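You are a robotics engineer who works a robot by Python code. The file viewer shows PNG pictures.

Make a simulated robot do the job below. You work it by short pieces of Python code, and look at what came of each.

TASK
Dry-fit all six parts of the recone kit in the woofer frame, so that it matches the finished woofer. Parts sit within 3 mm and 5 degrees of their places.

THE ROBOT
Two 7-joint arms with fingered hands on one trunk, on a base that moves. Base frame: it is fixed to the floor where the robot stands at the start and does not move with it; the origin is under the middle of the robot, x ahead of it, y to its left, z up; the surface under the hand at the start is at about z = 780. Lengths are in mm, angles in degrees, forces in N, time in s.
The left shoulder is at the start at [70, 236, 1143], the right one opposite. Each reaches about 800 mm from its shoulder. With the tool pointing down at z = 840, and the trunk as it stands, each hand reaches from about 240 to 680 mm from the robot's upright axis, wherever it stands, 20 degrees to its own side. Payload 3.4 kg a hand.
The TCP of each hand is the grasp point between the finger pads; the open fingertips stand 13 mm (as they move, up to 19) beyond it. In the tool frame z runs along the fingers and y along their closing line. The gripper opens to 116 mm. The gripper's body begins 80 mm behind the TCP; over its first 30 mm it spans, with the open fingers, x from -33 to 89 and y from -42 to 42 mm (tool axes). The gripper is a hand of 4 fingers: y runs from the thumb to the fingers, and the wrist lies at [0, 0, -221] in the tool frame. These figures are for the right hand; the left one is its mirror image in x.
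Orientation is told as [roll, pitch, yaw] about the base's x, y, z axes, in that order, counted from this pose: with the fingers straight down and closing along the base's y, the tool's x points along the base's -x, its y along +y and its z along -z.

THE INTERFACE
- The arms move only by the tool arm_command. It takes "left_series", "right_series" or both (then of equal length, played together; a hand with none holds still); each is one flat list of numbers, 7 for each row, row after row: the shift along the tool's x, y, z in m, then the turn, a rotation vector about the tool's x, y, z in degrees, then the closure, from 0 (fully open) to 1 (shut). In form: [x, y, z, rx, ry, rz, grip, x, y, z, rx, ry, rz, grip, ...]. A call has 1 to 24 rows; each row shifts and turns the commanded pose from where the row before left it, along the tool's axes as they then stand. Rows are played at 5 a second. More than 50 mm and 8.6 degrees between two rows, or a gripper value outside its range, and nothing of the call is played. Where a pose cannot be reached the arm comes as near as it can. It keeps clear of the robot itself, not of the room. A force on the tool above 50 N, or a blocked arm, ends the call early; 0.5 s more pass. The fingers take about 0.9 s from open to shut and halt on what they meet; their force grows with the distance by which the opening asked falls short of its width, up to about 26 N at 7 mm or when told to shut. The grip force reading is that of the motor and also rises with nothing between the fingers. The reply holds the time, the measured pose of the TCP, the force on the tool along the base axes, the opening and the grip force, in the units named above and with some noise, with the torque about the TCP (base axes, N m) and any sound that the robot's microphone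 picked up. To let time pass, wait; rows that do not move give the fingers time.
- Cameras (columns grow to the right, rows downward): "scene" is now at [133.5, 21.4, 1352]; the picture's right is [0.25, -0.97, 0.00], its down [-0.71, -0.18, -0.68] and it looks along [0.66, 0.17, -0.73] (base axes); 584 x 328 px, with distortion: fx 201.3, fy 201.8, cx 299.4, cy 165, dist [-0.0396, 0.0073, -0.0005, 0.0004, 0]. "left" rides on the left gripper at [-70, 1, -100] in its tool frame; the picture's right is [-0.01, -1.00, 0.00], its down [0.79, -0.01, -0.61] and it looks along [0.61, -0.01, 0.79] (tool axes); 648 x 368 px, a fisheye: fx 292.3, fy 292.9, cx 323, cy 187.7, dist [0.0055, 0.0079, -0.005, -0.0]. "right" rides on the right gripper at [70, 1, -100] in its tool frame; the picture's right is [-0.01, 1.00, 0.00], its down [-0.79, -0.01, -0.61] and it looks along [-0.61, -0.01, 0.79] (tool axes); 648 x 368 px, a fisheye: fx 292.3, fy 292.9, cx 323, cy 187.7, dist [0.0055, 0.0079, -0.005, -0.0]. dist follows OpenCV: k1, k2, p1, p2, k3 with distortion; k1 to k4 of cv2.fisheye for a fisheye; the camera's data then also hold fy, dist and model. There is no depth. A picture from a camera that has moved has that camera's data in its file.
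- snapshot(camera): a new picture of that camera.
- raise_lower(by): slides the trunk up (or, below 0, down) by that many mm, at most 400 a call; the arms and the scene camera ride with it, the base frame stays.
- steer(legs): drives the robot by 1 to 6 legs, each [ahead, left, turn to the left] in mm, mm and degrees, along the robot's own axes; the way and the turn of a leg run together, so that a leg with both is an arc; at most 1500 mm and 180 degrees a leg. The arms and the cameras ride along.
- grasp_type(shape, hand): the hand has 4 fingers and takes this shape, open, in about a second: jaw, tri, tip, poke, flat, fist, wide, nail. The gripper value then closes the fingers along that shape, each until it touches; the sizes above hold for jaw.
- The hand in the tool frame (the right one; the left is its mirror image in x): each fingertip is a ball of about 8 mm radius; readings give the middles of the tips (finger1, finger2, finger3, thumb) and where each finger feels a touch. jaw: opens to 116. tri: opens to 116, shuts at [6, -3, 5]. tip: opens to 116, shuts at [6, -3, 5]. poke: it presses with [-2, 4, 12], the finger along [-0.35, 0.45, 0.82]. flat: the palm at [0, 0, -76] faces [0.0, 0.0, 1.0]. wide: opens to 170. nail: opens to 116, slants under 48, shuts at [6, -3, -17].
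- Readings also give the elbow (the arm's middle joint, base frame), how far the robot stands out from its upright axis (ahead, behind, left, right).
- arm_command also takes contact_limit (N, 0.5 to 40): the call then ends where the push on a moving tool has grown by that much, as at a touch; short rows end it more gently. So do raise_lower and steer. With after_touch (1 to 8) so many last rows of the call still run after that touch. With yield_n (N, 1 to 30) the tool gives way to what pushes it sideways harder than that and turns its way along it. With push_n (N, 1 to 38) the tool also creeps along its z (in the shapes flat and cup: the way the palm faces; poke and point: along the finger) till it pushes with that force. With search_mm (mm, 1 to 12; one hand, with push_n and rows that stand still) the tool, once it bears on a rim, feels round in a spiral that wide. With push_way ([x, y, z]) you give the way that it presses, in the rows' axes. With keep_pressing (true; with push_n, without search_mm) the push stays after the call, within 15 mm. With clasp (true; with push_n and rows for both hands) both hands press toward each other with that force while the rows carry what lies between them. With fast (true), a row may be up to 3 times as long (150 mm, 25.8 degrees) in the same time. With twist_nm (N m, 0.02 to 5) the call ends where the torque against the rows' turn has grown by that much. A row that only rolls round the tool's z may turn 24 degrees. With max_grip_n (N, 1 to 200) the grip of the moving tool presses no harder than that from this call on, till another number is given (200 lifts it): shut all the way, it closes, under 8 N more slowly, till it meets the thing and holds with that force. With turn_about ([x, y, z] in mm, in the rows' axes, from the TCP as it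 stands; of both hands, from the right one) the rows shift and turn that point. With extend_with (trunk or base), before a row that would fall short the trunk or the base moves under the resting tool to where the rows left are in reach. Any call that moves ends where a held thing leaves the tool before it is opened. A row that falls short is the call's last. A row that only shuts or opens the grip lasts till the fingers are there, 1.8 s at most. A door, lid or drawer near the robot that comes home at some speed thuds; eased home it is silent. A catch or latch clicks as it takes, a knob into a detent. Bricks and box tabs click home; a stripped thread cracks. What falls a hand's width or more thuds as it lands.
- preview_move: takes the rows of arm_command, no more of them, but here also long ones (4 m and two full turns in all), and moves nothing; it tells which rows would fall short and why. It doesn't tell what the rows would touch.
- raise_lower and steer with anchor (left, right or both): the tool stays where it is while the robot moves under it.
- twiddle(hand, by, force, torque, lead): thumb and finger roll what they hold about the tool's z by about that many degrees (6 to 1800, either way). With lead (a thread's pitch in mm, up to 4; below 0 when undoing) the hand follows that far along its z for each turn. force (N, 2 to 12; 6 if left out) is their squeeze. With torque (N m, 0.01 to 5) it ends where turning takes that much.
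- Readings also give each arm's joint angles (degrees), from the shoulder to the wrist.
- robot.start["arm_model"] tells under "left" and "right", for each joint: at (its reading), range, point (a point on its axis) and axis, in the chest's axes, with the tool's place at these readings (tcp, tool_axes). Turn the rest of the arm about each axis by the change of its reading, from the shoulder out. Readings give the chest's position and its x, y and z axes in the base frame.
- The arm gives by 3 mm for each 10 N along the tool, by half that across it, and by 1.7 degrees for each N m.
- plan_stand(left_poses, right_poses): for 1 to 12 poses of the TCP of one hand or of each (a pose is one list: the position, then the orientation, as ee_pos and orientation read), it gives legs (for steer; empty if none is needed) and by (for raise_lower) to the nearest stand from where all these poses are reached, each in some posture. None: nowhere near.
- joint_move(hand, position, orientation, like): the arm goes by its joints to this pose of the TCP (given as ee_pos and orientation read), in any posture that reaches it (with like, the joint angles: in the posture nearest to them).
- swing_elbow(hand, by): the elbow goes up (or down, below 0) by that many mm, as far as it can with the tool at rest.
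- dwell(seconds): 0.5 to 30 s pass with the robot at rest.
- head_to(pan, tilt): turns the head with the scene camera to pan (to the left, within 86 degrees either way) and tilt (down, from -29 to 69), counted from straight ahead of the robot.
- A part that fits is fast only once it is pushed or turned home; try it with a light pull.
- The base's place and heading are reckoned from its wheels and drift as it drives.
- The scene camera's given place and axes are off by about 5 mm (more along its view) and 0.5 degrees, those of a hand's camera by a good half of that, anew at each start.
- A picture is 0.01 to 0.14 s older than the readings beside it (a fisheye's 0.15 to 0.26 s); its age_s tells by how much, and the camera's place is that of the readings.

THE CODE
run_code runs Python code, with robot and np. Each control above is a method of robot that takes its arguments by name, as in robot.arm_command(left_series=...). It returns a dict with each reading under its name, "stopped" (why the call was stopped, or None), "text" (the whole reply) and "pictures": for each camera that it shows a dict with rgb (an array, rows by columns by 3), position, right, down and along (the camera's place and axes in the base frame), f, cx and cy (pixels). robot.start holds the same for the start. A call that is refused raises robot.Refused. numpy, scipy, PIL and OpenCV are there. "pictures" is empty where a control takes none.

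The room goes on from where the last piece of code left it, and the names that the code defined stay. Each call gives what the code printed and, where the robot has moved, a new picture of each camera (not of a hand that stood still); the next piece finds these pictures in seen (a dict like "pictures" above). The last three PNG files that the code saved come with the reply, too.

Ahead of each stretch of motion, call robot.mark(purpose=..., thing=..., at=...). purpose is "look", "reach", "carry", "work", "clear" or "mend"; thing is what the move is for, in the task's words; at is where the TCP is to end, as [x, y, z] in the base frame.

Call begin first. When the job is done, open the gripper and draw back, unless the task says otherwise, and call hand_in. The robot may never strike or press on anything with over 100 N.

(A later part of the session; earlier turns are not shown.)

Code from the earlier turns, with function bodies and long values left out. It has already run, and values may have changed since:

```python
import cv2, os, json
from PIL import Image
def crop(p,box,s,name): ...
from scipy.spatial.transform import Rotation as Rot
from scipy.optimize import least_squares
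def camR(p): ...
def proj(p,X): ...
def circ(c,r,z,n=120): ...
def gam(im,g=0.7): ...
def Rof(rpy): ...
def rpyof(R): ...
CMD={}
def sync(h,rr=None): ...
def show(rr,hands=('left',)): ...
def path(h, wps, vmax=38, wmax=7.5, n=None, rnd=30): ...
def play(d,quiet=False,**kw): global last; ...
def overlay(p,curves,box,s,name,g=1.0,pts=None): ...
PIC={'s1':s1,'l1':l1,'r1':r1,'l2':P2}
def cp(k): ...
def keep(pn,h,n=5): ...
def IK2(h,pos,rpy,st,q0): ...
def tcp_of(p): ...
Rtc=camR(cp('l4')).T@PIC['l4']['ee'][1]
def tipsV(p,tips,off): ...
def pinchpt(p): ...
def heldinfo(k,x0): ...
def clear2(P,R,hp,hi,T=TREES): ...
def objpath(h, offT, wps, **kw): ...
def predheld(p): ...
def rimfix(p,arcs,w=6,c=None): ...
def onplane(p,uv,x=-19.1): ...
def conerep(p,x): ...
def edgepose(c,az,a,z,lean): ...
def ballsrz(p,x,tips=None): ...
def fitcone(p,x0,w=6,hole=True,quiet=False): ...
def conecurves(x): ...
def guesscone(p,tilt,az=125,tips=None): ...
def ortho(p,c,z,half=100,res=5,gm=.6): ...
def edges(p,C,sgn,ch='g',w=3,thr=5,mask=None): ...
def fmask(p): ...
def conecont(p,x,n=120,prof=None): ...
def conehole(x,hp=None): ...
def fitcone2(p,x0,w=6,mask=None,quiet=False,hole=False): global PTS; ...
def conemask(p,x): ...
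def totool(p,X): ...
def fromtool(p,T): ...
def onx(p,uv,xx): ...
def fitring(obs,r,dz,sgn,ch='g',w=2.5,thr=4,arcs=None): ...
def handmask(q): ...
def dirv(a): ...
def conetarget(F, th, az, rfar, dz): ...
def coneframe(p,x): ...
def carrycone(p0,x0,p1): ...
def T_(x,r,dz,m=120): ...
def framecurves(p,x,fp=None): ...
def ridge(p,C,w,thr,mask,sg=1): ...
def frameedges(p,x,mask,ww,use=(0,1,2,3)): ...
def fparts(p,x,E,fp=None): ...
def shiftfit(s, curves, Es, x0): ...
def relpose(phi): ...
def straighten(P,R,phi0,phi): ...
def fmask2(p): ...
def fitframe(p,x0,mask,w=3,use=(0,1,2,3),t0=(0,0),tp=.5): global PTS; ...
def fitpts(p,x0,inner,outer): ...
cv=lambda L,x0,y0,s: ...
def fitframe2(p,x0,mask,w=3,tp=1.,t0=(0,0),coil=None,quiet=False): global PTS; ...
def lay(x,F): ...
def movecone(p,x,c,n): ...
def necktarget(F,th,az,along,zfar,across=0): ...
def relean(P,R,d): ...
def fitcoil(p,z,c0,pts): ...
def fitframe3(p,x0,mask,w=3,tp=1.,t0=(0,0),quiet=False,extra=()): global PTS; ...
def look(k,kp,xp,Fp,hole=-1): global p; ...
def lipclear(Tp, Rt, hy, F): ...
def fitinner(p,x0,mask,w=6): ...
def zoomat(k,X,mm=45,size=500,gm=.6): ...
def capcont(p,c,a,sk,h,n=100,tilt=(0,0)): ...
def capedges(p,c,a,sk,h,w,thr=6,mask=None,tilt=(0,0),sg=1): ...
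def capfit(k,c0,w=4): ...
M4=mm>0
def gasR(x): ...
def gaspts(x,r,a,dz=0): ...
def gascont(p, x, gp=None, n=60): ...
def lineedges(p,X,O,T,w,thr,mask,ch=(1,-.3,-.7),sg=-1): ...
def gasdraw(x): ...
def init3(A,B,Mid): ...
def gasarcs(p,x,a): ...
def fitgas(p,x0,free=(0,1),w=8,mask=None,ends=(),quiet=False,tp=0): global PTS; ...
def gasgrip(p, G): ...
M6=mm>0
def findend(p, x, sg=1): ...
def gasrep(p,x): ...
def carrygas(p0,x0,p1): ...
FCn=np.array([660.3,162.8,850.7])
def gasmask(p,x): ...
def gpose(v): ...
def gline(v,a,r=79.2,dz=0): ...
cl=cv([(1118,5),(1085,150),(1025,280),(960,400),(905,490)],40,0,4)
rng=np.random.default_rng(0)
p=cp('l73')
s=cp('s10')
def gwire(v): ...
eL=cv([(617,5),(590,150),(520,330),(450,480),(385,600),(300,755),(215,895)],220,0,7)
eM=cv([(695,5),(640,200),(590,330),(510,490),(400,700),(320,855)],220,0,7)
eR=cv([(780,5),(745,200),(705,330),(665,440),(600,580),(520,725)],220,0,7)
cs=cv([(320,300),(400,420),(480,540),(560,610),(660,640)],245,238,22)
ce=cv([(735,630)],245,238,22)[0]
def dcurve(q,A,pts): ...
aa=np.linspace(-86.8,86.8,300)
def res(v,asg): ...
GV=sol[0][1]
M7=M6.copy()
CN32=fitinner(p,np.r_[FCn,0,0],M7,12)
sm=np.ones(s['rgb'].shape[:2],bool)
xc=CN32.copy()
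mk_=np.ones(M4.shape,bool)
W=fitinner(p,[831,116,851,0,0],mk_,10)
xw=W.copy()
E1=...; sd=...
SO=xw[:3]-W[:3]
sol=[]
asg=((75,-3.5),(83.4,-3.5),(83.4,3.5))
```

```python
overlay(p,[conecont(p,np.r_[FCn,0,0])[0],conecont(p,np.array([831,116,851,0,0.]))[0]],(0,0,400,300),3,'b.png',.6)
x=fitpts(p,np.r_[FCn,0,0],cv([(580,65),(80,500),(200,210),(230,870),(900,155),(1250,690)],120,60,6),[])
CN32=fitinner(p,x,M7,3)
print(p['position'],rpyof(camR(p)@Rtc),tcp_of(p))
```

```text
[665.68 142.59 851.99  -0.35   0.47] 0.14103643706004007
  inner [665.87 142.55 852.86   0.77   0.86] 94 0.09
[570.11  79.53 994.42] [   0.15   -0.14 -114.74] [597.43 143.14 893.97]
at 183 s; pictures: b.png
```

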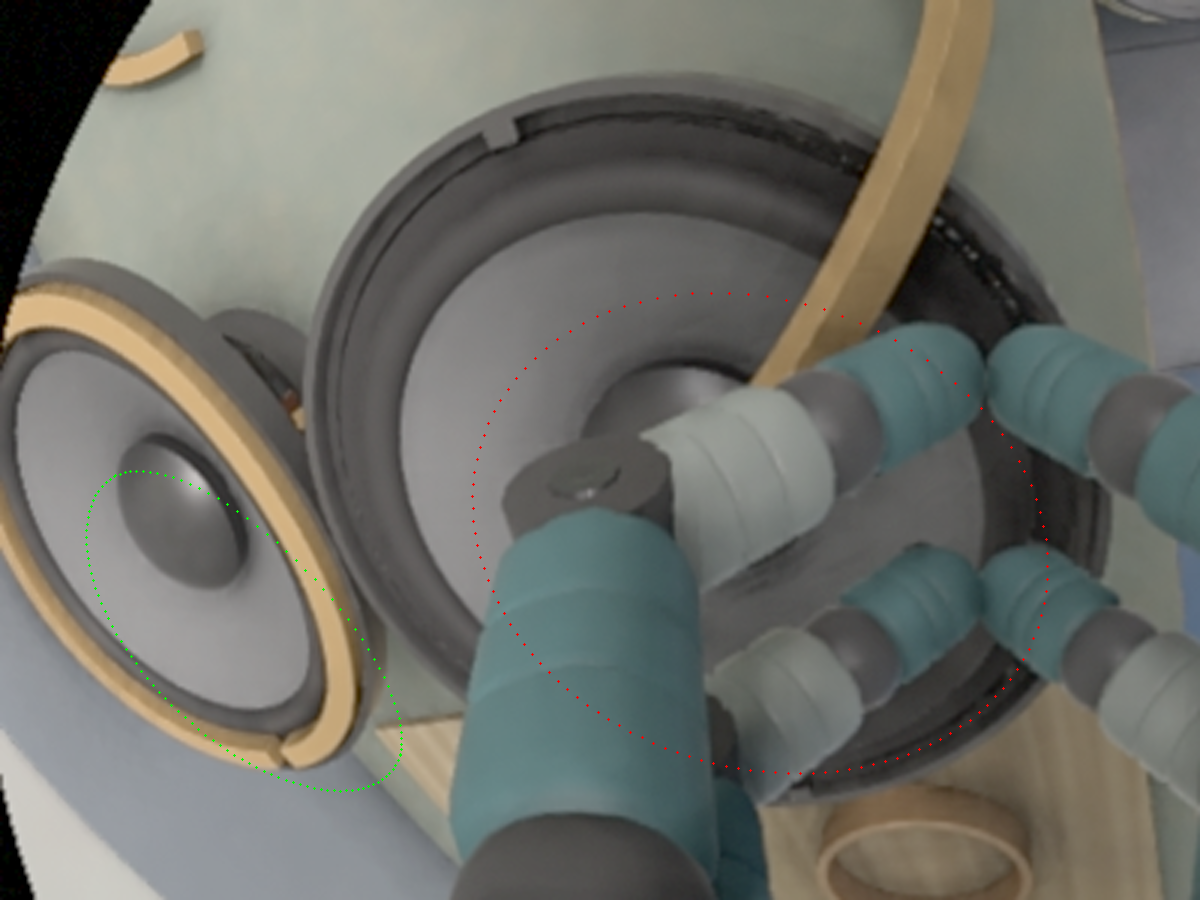

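```python
last=robot.dwell(seconds=1);show(last);sync('left');CMD['left']['g']=.97
keep('l74','left');keep('s11','scene',12);p=cp('l74');s=cp('s11')
Image.fromarray(gam(p['rgb'],.6)).resize((1296,736),Image.LANCZOS).save('a.png');crop(gam(s['rgb'],.6),(200,185,330,300),8,'c.png')
overlay(p,[conecont(p,np.r_[FCn,0,0])[0],conecont(p,np.array([831,116,851,0,0.]))[0]],(0,0,400,300),3,'b.png',.6)
```

```text
t 184.2 stopped: None
   left_ee_pos: [596.6, 141.9, 894.7]
   left_orientation: [0.2, -0.3, -115.4]
   left_wrist_force: [0.6, -0.3, 0.8]
   left_mean force: [0.01, 0.25, -0.13]
   left_wrist_torque: [-0.04, 0.03, 0.04]
   left_width: 3.0
   left_grasp_force: 0.0
   left_shape: jaw
   left_fingertips: [[-19.0, 8.6, 4.3], [18.7, 10.3, 5.4], [18.9, -10.2, 4.6], [-18.6, -8.6, 5.1]]
   left_joint angles: [34.4, 66.1, -67.1, 132.4, 55.1, -82.4, 43.6]
   left_elbow: [462.3, 411.9, 1170.8]
at 184 s; pictures: scene, left, a.png, c.png, b.png
```

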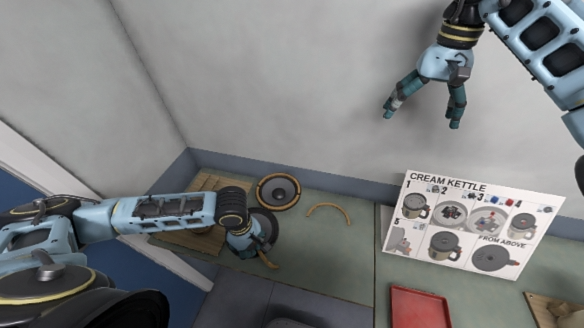

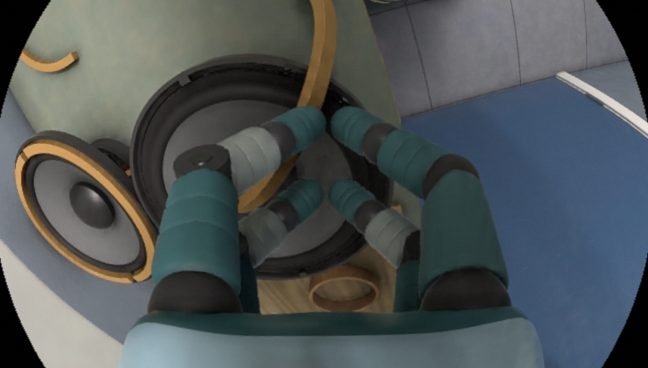

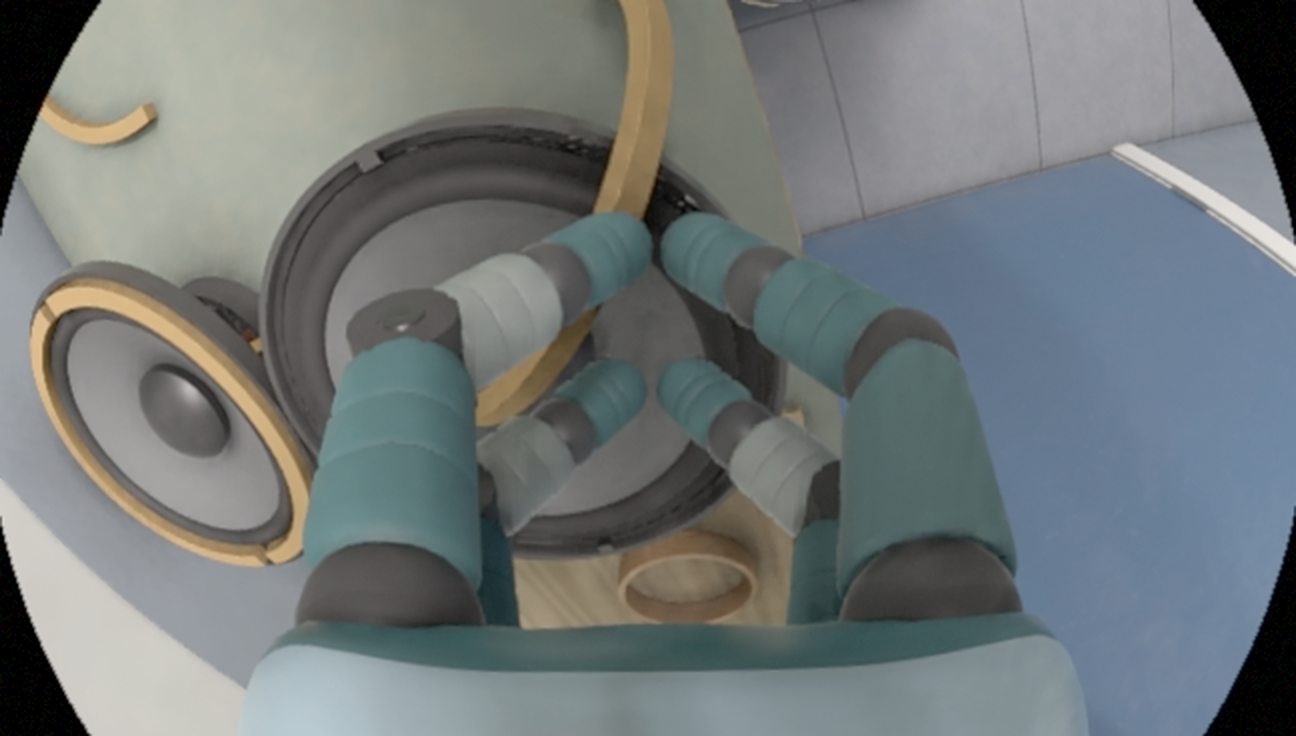

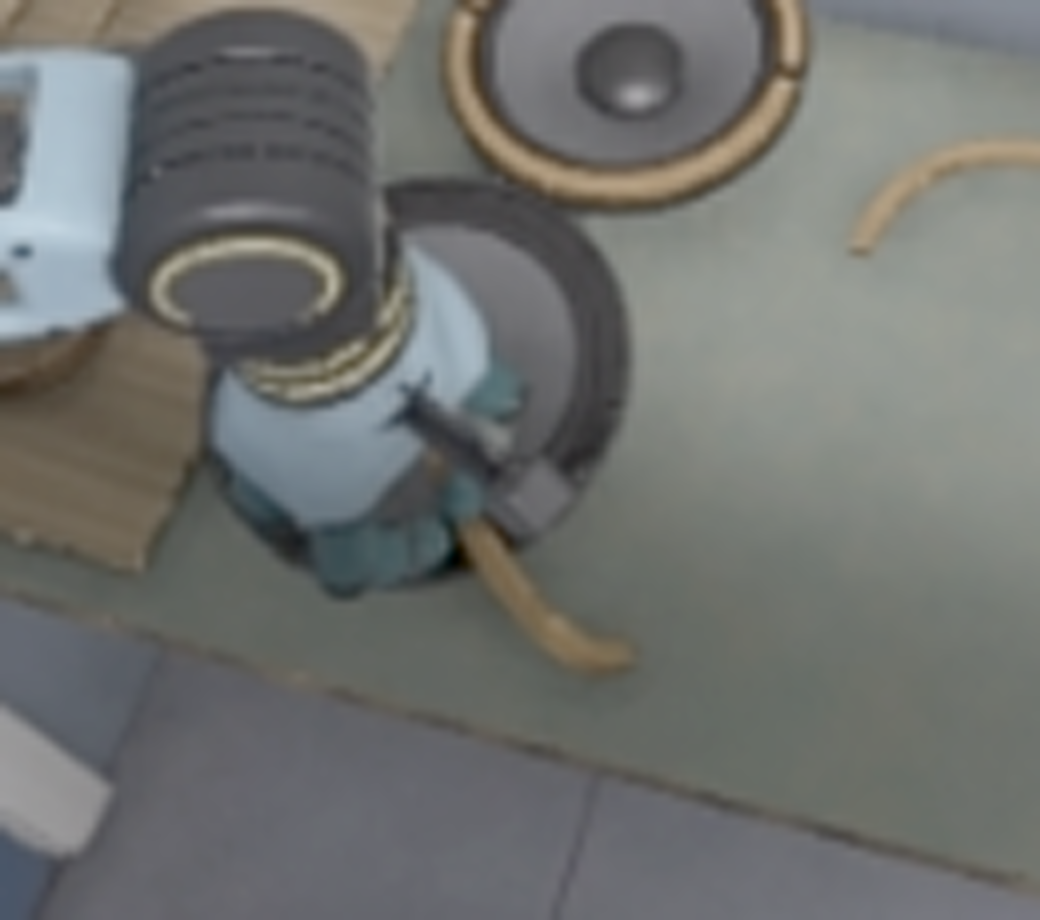

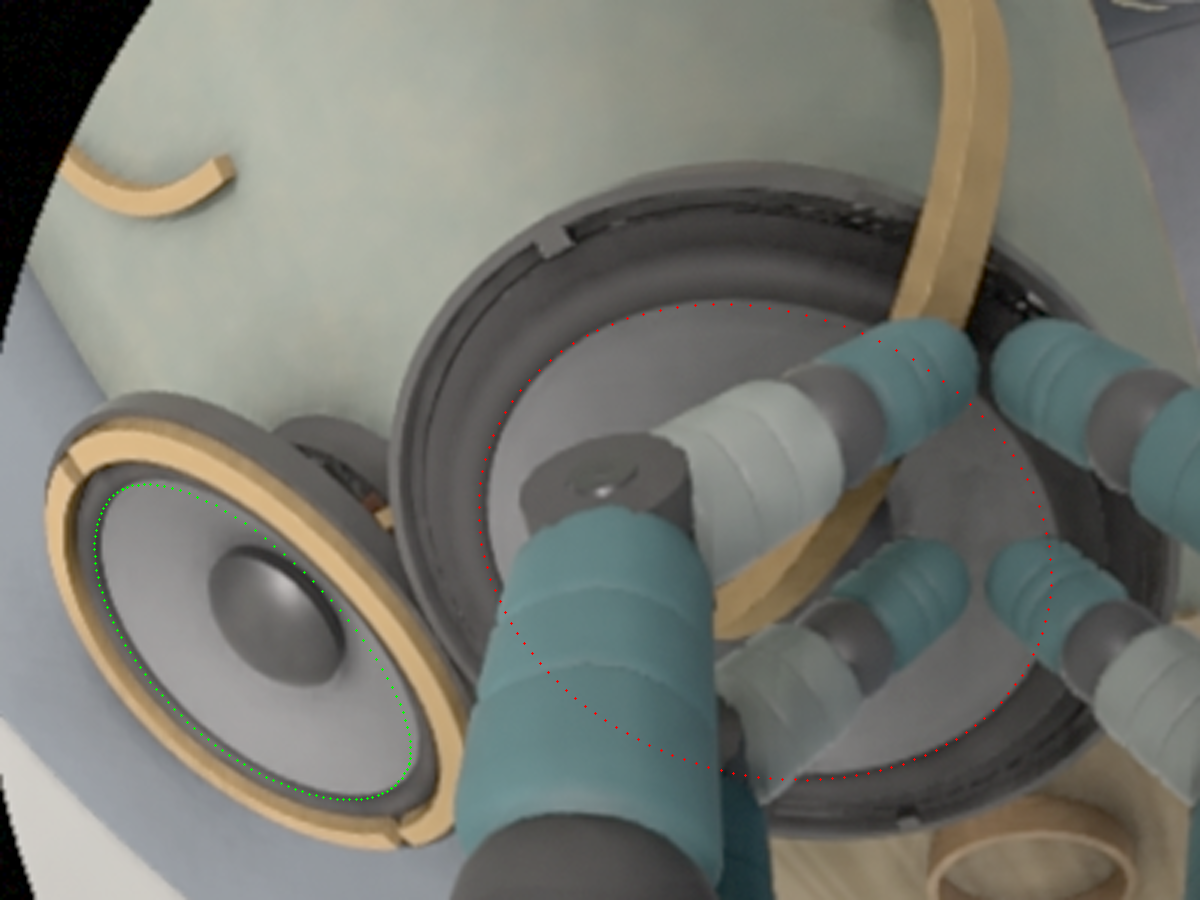

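```python
crop(gam(p['rgb'],.6),(280,0,360,120),9,'b.png');crop(gam(p['rgb'],.5),(230,140,320,225),11,'c.png')
M7=M6.copy();M7[:225,235:340]=True
CN32=fitinner(p,np.r_[FCn,0,0],M7,5)
mk_=np.ones(M4.shape,bool);mk_[:,:145]=False
W=fitinner(p,[831,116,851,0,0],mk_,5)
for x0,m in((CN32,sm),(W,None)):
  xw=x0.copy()
  for it in range(3):
    I,O=conecont(s,xw,200);E1=edges(s,I,-1,'g',2.5 if it==0 else 1.2,2,m)
    d,v,m_,sd=shiftfit(s,[(I,1)],[E1],xw);xw[:3]+=d
  print('scene shift',xw[:3]-x0[:3],len(E1[0]),sd)
SO=xw[:3]-x0[:3]
```

```text
inner [658.62 163.27 848.96  -0.34   0.23] 69 0.06
  inner [829.29 116.77 848.66  -0.27   0.31] 199 0.06
scene shift [ 2.27 -0.92  0.63] 80 [0.35 0.12 0.09]
scene shift [ 2.71 -0.72  1.64] 200 [0.08 0.07 0.01]
at 184 s; pictures: b.png, c.png
```

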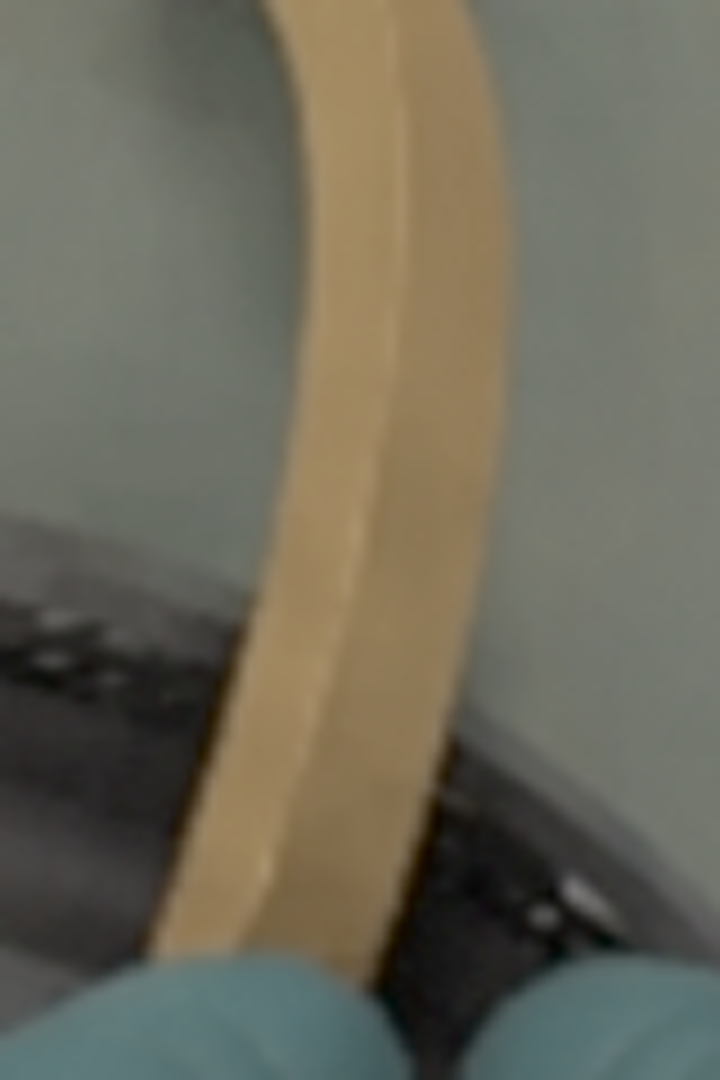

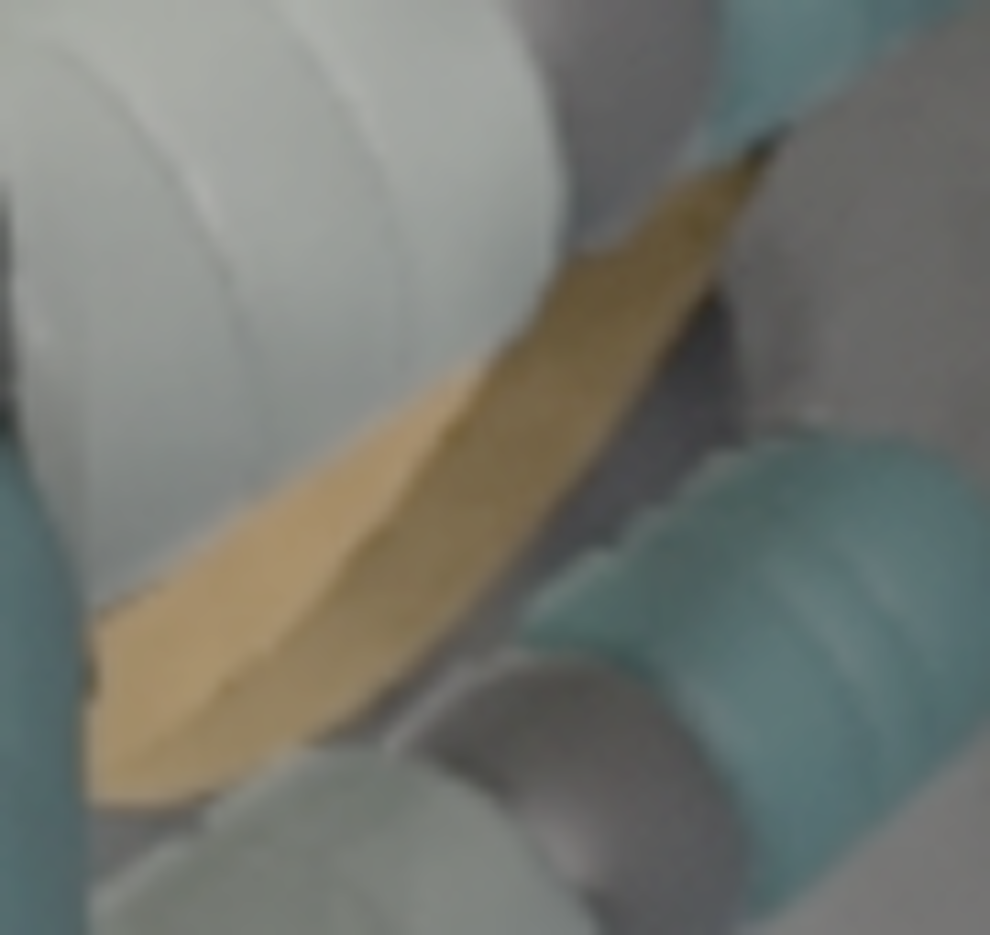

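```python
eL=cv([(268,5),(305,130),(310,270),(290,450),(250,620),(205,780),(150,945)],280,0,9)
eM=cv([(392,10),(406,200),(388,400),(350,580),(300,760),(255,920)],280,0,9)+cv([(480,375),(385,520),(270,660),(180,735)],230,140,11)
eR=cv([(470,5),(505,130),(515,270),(497,470),(465,670),(425,830),(380,980)],280,0,9)+cv([(735,225),(650,385),(545,530),(440,650),(320,735),(150,805)],230,140,11)
cs=cv([(478,535),(505,580),(540,625),(570,648),(605,657)],200,185,8);ce=cv([(630,657)],200,185,8)[0]
asg=((75,-3.5),(83.4,-3.5),(83.4,3.5))
for wt in(0.1,1):
    def res2(v):
        o=[]
        for pts,(r_,dz) in zip((eL,eM,eR),asg):o+=dcurve(p,gline(v,aa,r_,dz),pts)
        A=gline(v,aa)+SO;return np.array(o+list(np.array(dcurve(s,A,cs))*wt)+list((proj(s,A[3:4])[0]-ce)*1.))
    r_=least_squares(res2,GV,x_scale=[10,10,10,.1,.1,.1],diff_step=1e-4);v=r_.x;print(wt,r_.cost,gline(v,[-86.8,0,86.8]).round(1).tolist(),gpose(v)[1][:,2].round(2),r_.fun.round(1))
GV=v
overlay(p,gwire(GV),(160,0,400,240),4,'b.png',.6);overlay(s,[w_+SO for w_ in gwire(GV)],(230,215,295,280),15,'c.png',.6)
for a in np.linspace(-86.8,86.8,13):
    X=gline(GV,a)[0];d=X-CN32[:3];print(round(a),X.round(1),'r %.1f z %.1f'%(np.hypot(*d[:2]),d[2]))
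print(tipsV(p,last['left_fingertips'],[0,0,4.5]))
```

```text
0.1 7.192627515682331 [[581.4, 59.7, 784.6], [598.0, 121.5, 872.6], [692.5, 160.3, 835.1]] [-0.48  0.76 -0.44] [ 1.  -0.2 -0.4 -0.4  0.2  0.4  0.5  0.5  0.3  0.3  0.7  1.   0.4  1.2  0.7  0.1  0.1  0.5 -0.3 -0.6 -0.4 -1.  -1.2 -1.6  0.4 -0.6 -0.7 -0.9  0.2  0.5 -0.
 -0.  -0.1 -0.1 -0.  -0.3 -0.7]
1 7.937544197682086 [[582.1, 60.2, 782.4], [597.0, 120.7, 871.5], [691.6, 161.1, 835.7]] [-0.49  0.76 -0.43] [ 1.  -0.  -0.3 -0.2  0.4  0.5  0.6  0.5  0.4  0.3  0.7  1.   0.3  1.2  0.7  0.1  0.1  0.4 -0.3 -0.6 -0.4 -1.  -1.3 -1.7  0.3 -0.7 -0.7 -0.8  0.3  0.5 -0.1
 -0.4 -0.8 -0.7 -0.2 -0.4 -0.7]
-87 [582.1  60.2 782.4] r 128.4 z -66.6
-72 [574.2  65.1 800. ] r 129.5 z -49.0
-58 [570.4  72.9 817.9] r 126.3 z -31.0
-43 [570.9  83.1 835.1] r 118.8 z -13.9
-29 [575.8  95.  850.4] r 107.4 z 1.4
-14 [584.7 107.8 862.8] r 92.4 z 13.8
0 [597.  120.7 871.5] r 74.8 z 22.6
14 [612.1 133.  876.1] r 55.5 z 27.2
29 [628.8 143.9 876.2] r 35.6 z 27.3
43 [646.2 152.5 871.8] r 16.4 z 22.9
58 [663.2 158.5 863.2] r 6.6 z 14.2
72 [678.6 161.4 850.9] r 20.1 z 1.9
87 [691.6 161.1 835.7] r 33.0 z -13.2
[[596.63 120.71 885.22]
 [614.35 154.02 883.94]
 [595.92 163.01 884.66]
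 [581.27 128.45 884.35]]
at 184 s; pictures: b.png, c.png
```

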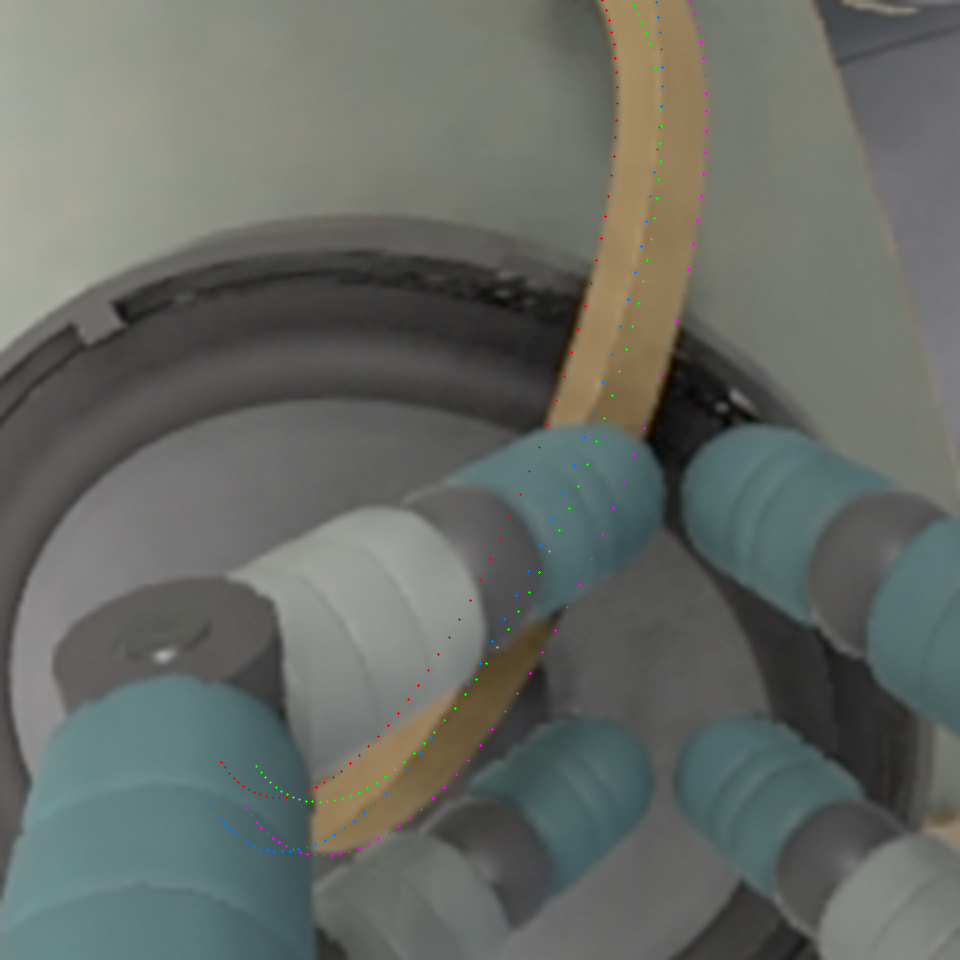

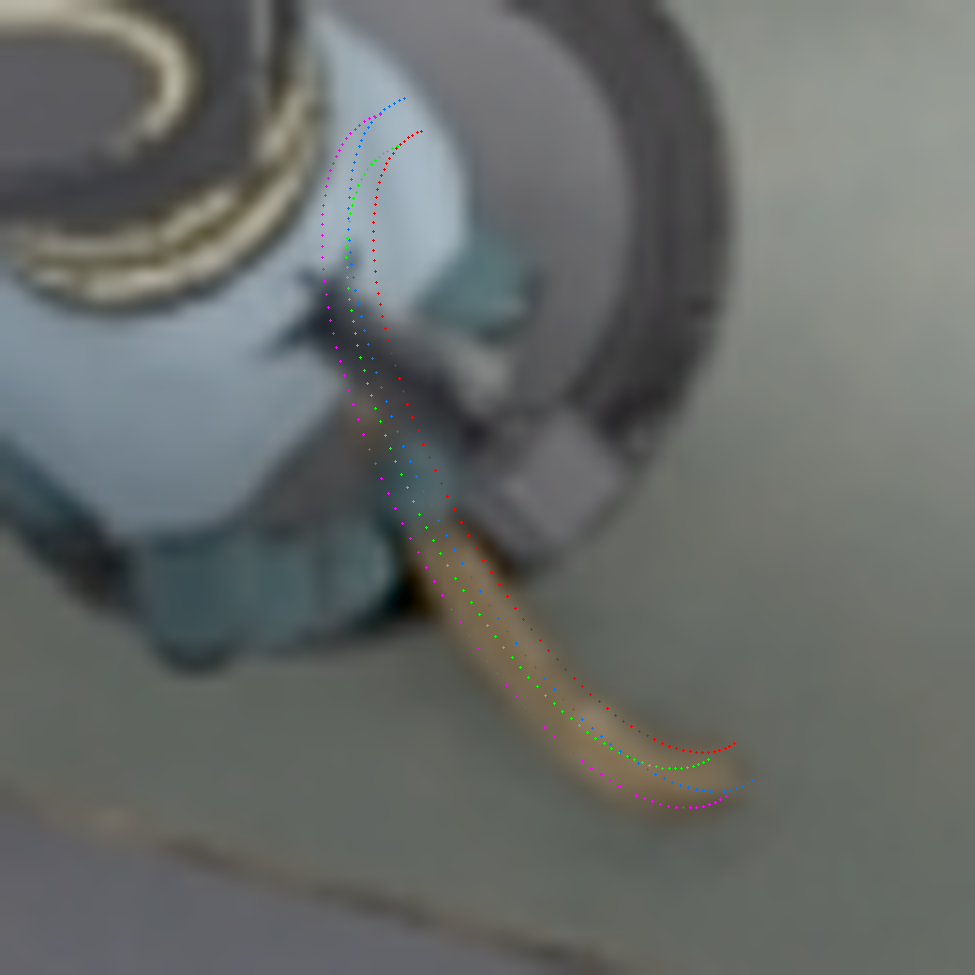

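```python
def obstdist(X,C):
    # distance of points to the frame with cone and cap (C: centre of the flange's top), and to the table
    d=np.atleast_2d(X)-C[:3];r_=np.hypot(d[:,0],d[:,1]);z=d[:,2]
    box=lambda a,b,lo,hi:np.hypot(np.maximum(0,np.maximum(a-r_,r_-b)),np.maximum(0,np.maximum(z-hi,lo-z)))
    cone=np.where(r_<66,(z-(-.7-(64.2-r_)*.589))*.862,99);cone=np.where(z>-35,cone,99)
    cap=np.where(z>-22.5,np.maximum(np.hypot(r_,z+41)-37,r_-26.8),99)
    return np.min([box(85,88.1,-4.3,4.2),box(74,85,-4.3,.2),np.hypot(r_-69.3,z+.6)-4.9,cone,cap,z+C[2]-778.5],0)
def fingerpts(T,R,hy):
    s=np.arange(0,48,2.);sl=np.radians(np.interp(hy,[8,25,40,66],[42,35,28,8]))
    return [(T+np.c_[np.full(len(s),sx),sy*(hy+s*np.sin(sl)),8.3-s*np.cos(sl)]@R.T,8.3+s*.04) for sx,sy in[(-19,1),(19,1),(19,-1),(-19,-1)]]
def fclear(T,R,hy,C):return [round(float((obstdist(X,C)-rad).min()),1) for X,rad in fingerpts(T,R,hy)]
def archgrip(v,a0,roll=0):
    c,Rg=gpose(v);a=np.radians(a0);xg=Rg@[np.cos(a),np.sin(a),0];y=-Rg[:,2];z=-xg;R=np.c_[np.cross(y,z),y,z]@Rot.from_rotvec([np.radians(roll),0,0]).as_matrix()
    return c+xg*76.9-R@[-.65,-.2,7.8],R
for a0 in(0,4,8,12):
  for roll in(0,):
    T,R=archgrip(GV,a0,roll);print(a0,roll,T.round(1),rpyof(R).round(1),'open',fclear(T,R,17,CN32),'shut',fclear(T,R,10.5,CN32))
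q0=np.array(last['left_joint angles'])
T,R=archgrip(GV,8)
for cz in(1274,1340,1380):
    q,m,el=IK2('left',T,rpyof(R),(272.7,-46,-5,cz),q0);print(cz,'grip',q.round(),round(m),el.round())
    for lean,P in[(40,[612,168,920]),(45,[587,170,876]),(40,[587,170,876])]:
        q2,m,el=IK2('left',P,[lean,0,264],(272.7,-46,-5,cz),q);print('    lean',lean,q2.round(),round(m),el.round(),(np.array(P)-Rof([lean,0,264])[:,2]*221).round())
```

```text
0 0 [594.7 121.8 876.5] [  27.4   19.7 -137.3] open [9.8, 23.6, 10.2, -4.3] shut [6.8, 21.4, 13.3, -2.3]
4 0 [598.9 125.5 878.2] [  26.8   16.2 -139.2] open [11.7, 26.0, 13.5, -3.0] shut [8.9, 24.2, 16.7, -0.2]
8 0 [603.3 129.2 879.7] [  26.3   12.6 -141.1] open [14.2, 28.7, 16.7, -0.1] shut [11.5, 27.2, 20.0, 2.8]
12 0 [607.9 132.7 880.7] [  26.     9.  -142.9] open [17.1, 31.4, 19.4, 3.6] shut [14.6, 30.4, 22.7, 5.8]
1274 grip [ 25.  79. -78. 141.  12. -52.  35.] 3 [ 422.  441. 1203.]
    lean 40 [ 23.  84. -82. 148. -10. -63.  93.] -4 [ 408.  449. 1225.] [ 471.  183. 1089.]
    lean 45 [  9.  79. -83. 140. -32. -64. 103.] 4 [ 399.  443. 1195.] [ 432.  186. 1032.]
    lean 40 [ 12.  80. -82. 142. -22. -63.  98.] 2 [ 403.  444. 1201.] [ 446.  185. 1045.]
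1340 grip [ 18.  70. -79. 128.   4. -47.  38.] 16 [ 424.  426. 1230.]
    lean 40 [  8.  75. -73. 135. -19. -59.  94.] 9 [ 403.  436. 1245.] [ 471.  183. 1089.]
    lean 45 [ -0.  69. -76. 126. -38. -58. 105.] 18 [ 388.  426. 1216.] [ 432.  186. 1032.]
    lean 40 [  1.  70. -74. 128. -28. -57.  99.] 16 [ 392.  428. 1221.] [ 446.  185. 1045.]
1380 grip [ 16.  65. -79. 119.  -1. -43.  39.] 25 [ 424.  414. 1247.]
    lean 40 [  2.  69. -70. 127. -23. -56.  95.] 17 [ 395.  426. 1258.] [ 471.  183. 1089.]
    lean 45 [ -4.  63. -73. 116. -42. -54. 107.] 28 [ 379.  412. 1231.] [ 432.  186. 1032.]
    lean 40 [ -3.  64. -70. 118. -32. -53. 100.] 26 [ 381.  415. 1235.] [ 446.  185. 1045.]
at 184 s; pictures: none, as the robot has not moved
```

```python
robot.mark(purpose='mend',thing='gasket half',at=[606,132,881])
off=CMD['left']['p']-tcp_of(p)
last=robot.raise_lower(by=70);CMD['left']['p']=CMD['left']['p']+[0,0,70];sync('right')
T,R=archgrip(GV,11);gC=1-(2*17.5-16)/116
pl=path('left',[(T+off-R[:,2]*26,rpyof(R),gC)],vmax=30,wmax=6)
r=play({'left':pl+[pl[-1]]*3},max_grip_n=3)
p=keep('l75','left');p=cp('l75');Image.fromarray(gam(p['rgb'],.6)).resize((1296,736),Image.LANCZOS).save('a.png')
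overlay(p,gwire(GV)+[conecont(p,CN32)[0]],(120,0,500,310),3,'b.png',.6)
```

```text
t 188.9 stopped: None
   left_ee_pos: [596.9, 138.7, 903.5]
   left_orientation: [26.2, 10.1, -142.1]
   left_wrist_force: [0.1, 0.1, -0.2]
   left_mean force: [0.11, -0.05, -0.25]
   left_wrist_torque: [0.02, -0.03, -0.01]
   left_width: 18.4
   left_grasp_force: 0.1
   left_shape: jaw
   left_fingertips: [[-18.8, 16.8, 5.1], [19.0, 17.1, 5.0], [18.3, -17.2, 5.4], [-18.1, -17.4, 5.7]]
   left_joint angles: [18.9, 75.8, -77.5, 132.0, 9.2, -44.0, 34.9]
   left_elbow: [417.9, 434.3, 1259.5]
   left joints allow a turn about the tool's z of: [220.0, -230.0]
left measured-commanded [ 0.71 -0.04 -0.81]
at 189 s; pictures: scene, right, left, a.png, b.png
```

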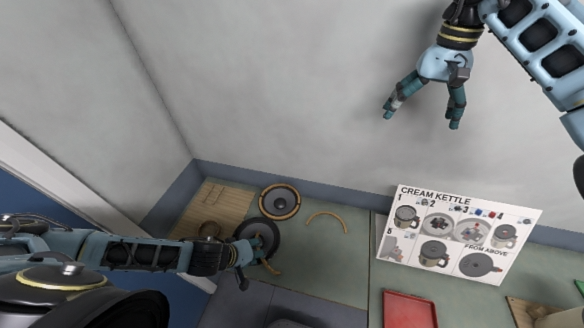

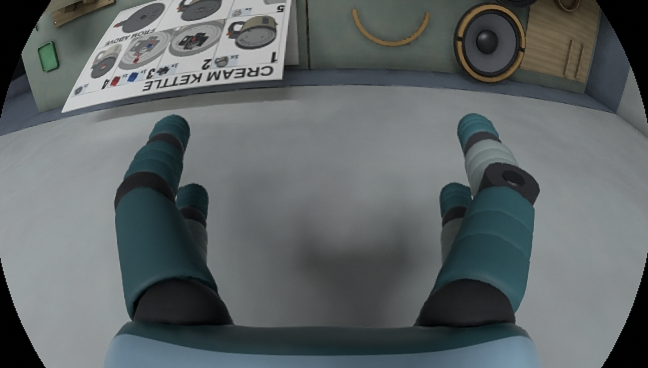

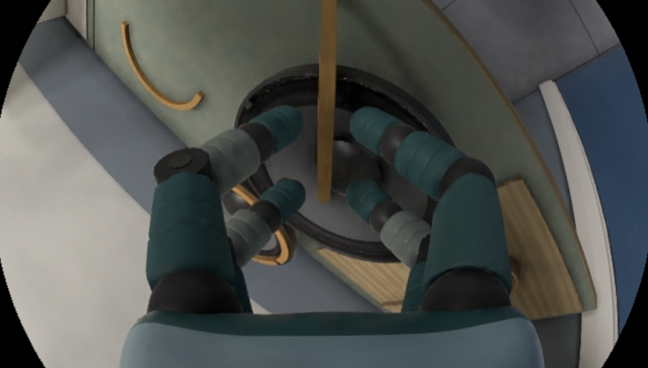

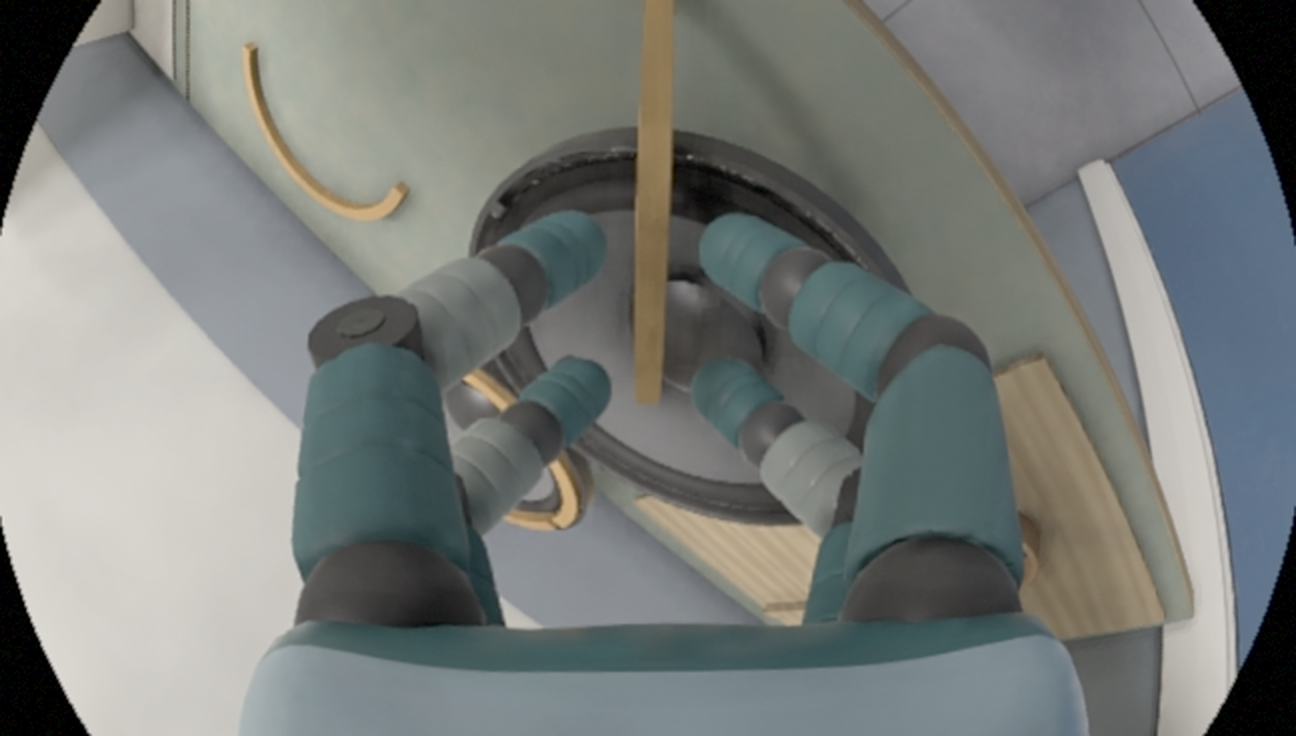

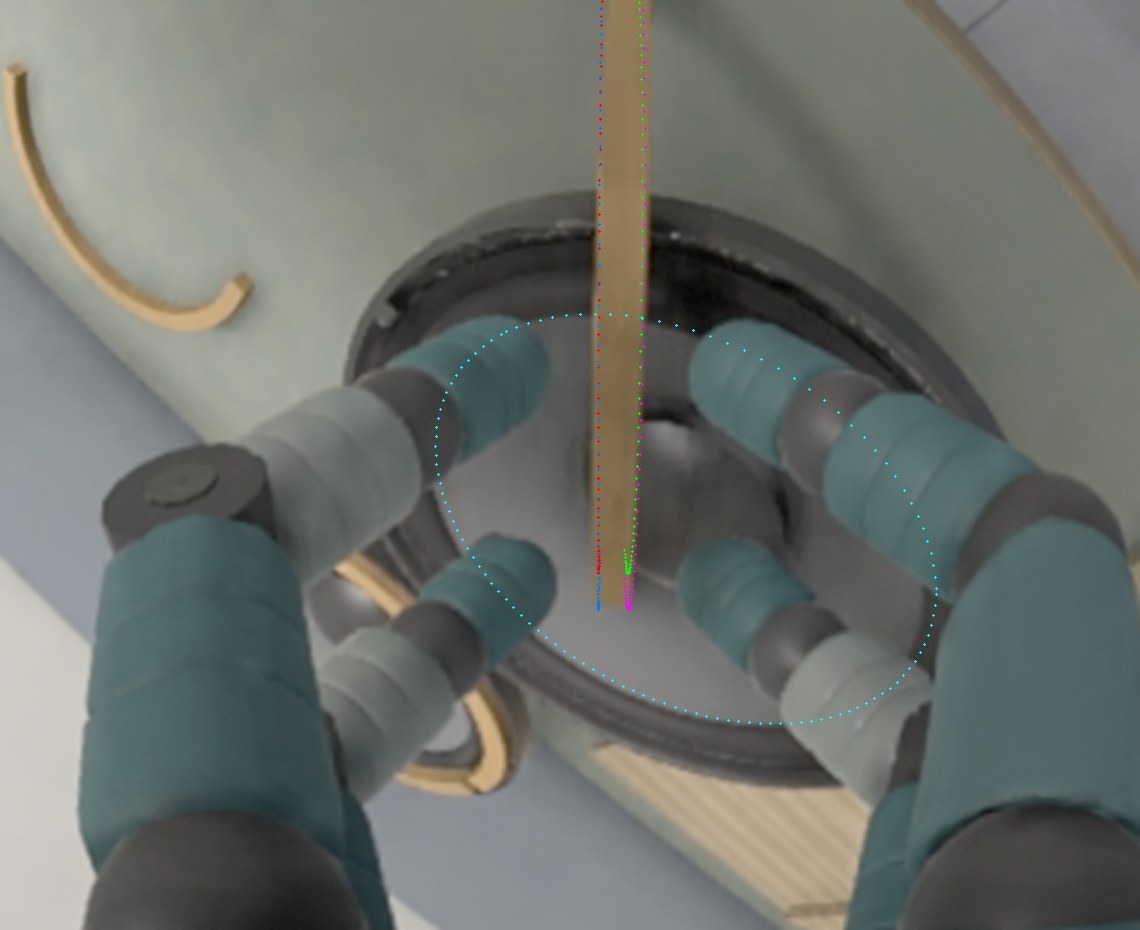

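```python
mm=np.zeros(M4.shape,np.uint8)
for poly in [[(120,368),(145,158),(275,102),(306,105),(308,205),(255,275),(250,368)],[(347,104),(378,102),(503,172),(530,368),(395,368),(400,265),(343,205)]]:cv2.fillPoly(mm,[np.array(poly,np.int32)],1)
M8=mm>0;M7=M8.copy();M7[:205,314:340]=True
CN33=fitinner(p,CN32,M7,4);d75=CN33[:3]-CN32[:3]
p4=cp('l74')
def sil(q,v,h,w=(75,83.4),a=np.linspace(-86.8,86.8,120)):
    # the two silhouette edges of the band
    Cs=np.array([gline(v,a,r_,dz) for r_ in w for dz in(-h/2,h/2)]);m=gline(v,a);t=gline(v,a+.1)-m;sd=np.cross(t,m-q['position']);sd/=np.linalg.norm(sd,axis=1)[:,None]
    e=((Cs-m)*sd).sum(-1);k=np.arange(len(a));hi,lo=e.argmax(0),e.argmin(0)
    X=np.vstack([Cs[hi,k],Cs[lo,k]]);return X,X+np.vstack([sd,-sd])*.3,X+np.vstack([t,t])
def shiftv(v,d):return np.r_[v[:3]+d,v[3:]]
v=GV.copy();h=8.
for ww in(3,2,1.5):
    E4=lineedges(p4,*sil(p4,v,h),ww,4,M6);E5=lineedges(p,*sil(p,shiftv(v,d75),h),ww,4,M8)
    k5=(E5[1][:,1]<196);E5=tuple(e_[k5] for e_ in E5)
    def f(u):
        v,h=u[:6],u[6];A=gline(v,aa)+SO
        return np.r_[((proj(p4,sil(p4,v,h)[0][E4[0]])-E4[1])*E4[2]).sum(1),((proj(p,sil(p,shiftv(v,d75),h)[0][E5[0]])-E5[1])*E5[2]).sum(1),(proj(s,A[3:4])[0]-ce)*.5,(proj(p,gline(shiftv(v,d75),aa,83.4))[:,1].max()-201.5)*2]
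    r_=least_squares(f,np.r_[v,h],loss='cauchy',f_scale=.5,x_scale=[10,10,10,.1,.1,.1,1],diff_step=1e-5);v,h=r_.x[:6],r_.x[6]
print(h,np.median(np.abs(r_.fun)),len(E4[0]),len(E5[0]),r_.fun[-3:],gline(v,[-86.8,0,86.8]).round(1).tolist(),gpose(v)[1][:,2].round(3))
GV2=shiftv(v,d75)
crop(gam(p['rgb'],.45),(300,125,400,210),10,'c.png')
overlay(p,[circ(CN33,26.83,CN33[2]-15.3,90),circ(CN33,26.83,CN33[2]-22.5,90),sil(p,GV2,h)[0]],(300,125,400,210),10,'b.png',.45)
print('grip pt in tool',totool(p,gline(GV2,[11-13.9,11+13.9])))
```

```text
inner [661.55 161.78 848.78   0.19  -0.  ] 42 0.07
8.268564015585962 0.16021450959927008 0 136 [ 0.01 -0.83  0.22] [[590.3, 62.4, 764.5], [585.8, 111.2, 861.7], [680.4, 162.9, 846.9]] [-0.49  0.77 -0.41]
grip pt in tool [[-34.54  -0.54  42.52]
 [  2.63   0.24  34.38]]
at 189 s; pictures: c.png, b.png
```

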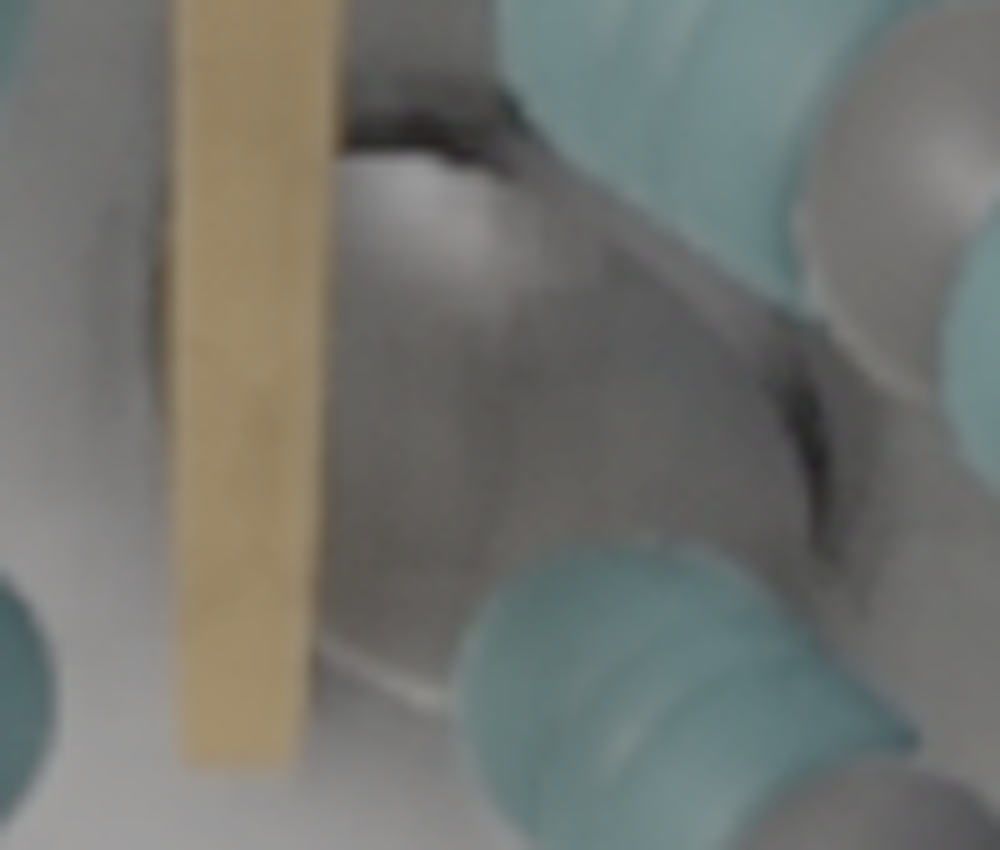

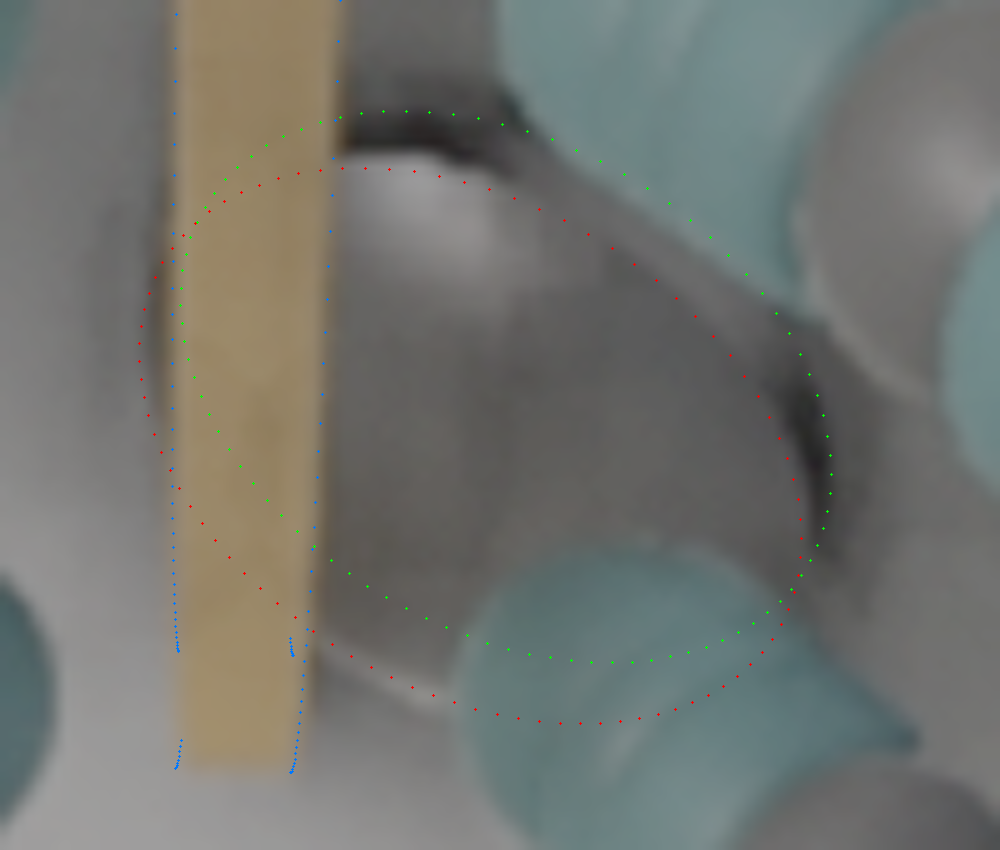

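```python
v=GV.copy();h=8.2
for ww in(3,2):
    E5=lineedges(p,*sil(p,shiftv(v,d75),h),ww,4,M8);k5=(E5[1][:,1]<196);E5=tuple(e_[k5] for e_ in E5)
    def f(u):
        v,h=u[:6],u[6];A=gline(v,aa)+SO;o=[]
        for pts,(r_,dz) in zip((eL,eM,eR),((75,-h/2),(83.4,-h/2),(83.4,h/2))):o+=dcurve(p4,gline(v,aa,r_,dz),pts)
        low=min(gline(v,-86.8,r_,dz)[0,2] for r_ in(75,83.4) for dz in(-h/2,h/2))
        return np.r_[np.array(o)*2,((proj(p,sil(p,shiftv(v,d75),h)[0][E5[0]])-E5[1])*E5[2]).sum(1),(proj(s,A[3:4])[0]-ce)*1.,(proj(p,gline(shiftv(v,d75),aa,83.4))[:,1].max()-201.5)*2,(low-(CN32[2]-72.3))*1.]
    r_=least_squares(f,np.r_[v,h],x_scale=[10,10,10,.1,.1,.1,1],diff_step=1e-5);v,h=r_.x[:6],r_.x[6]
print(h,r_.fun[:30].round(1),np.median(np.abs(r_.fun)),r_.fun[-4:],gline(v,[-86.8,0,86.8]).round(1).tolist(),gpose(v)[1][:,2].round(3))
GV2=shiftv(v,d75);GH=h
print('grip pt in tool',totool(p,gline(GV2,[11-13.9,11+13.9])),'centre',totool(p,GV2[:3]))
print('clearances along the arch',[round(float(obstdist(np.vstack([gline(GV2,np.arange(a,a+10,.5),r_,dz) for r_ in(75,83.4) for dz in(-h/2,h/2)]),CN33).min()),1) for a in range(-87,80,10)])
for a0 in(10,12):
    T,R=archgrip(GV2,a0);print(a0,T.round(1),rpyof(R).round(1),'open',fclear(T,R,17.5,CN33),'shut',fclear(T,R,11,CN33))
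```

```text
8.218809228204638 [-0.5 -0.6 -0.5 -0.3  0.7  0.8  0.5 -0.9 -0.2 -0.2  0.3  0.7 -0.9 -0.1 -1.1 -2.1 -2.  -0.4  0.4  0.8  1.8  0.7  0.  -0.9  2.3  0.1 -0.2 -0.8  1.1  0.6] 0.22027941329837736 [-1.57 -0.54  0.94 -0.24] [[581.7, 64.3, 779.3], [599.4, 123.6, 868.9], [693.8, 162.9, 831.6]] [-0.48  0.77 -0.41]
grip pt in tool [[-15.56  -0.17  37.49]
 [ 22.48   0.42  38.3 ]] centre [[  1.85  -1.21 114.74]]
clearances along the arch [-2.5, 10.4, 23.3, 31.8, 21.3, 11.2, 1.5, 0.9, 9.4, 11.9, 20.0, 28.3, 20.7, 13.6, 7.3, 2.4, -0.1]
10 [611.2 132.1 877.3] [  24.9   10.3 -143.1] open [13.7, 29.5, 17.3, 0.0] shut [10.8, 28.8, 20.6, 2.0]
12 [613.5 133.8 877.8] [  24.8    8.4 -143.9] open [14.1, 31.0, 18.5, -0.2] shut [11.2, 30.6, 21.7, 2.1]
at 189 s; pictures: none, as the robot has not moved
```

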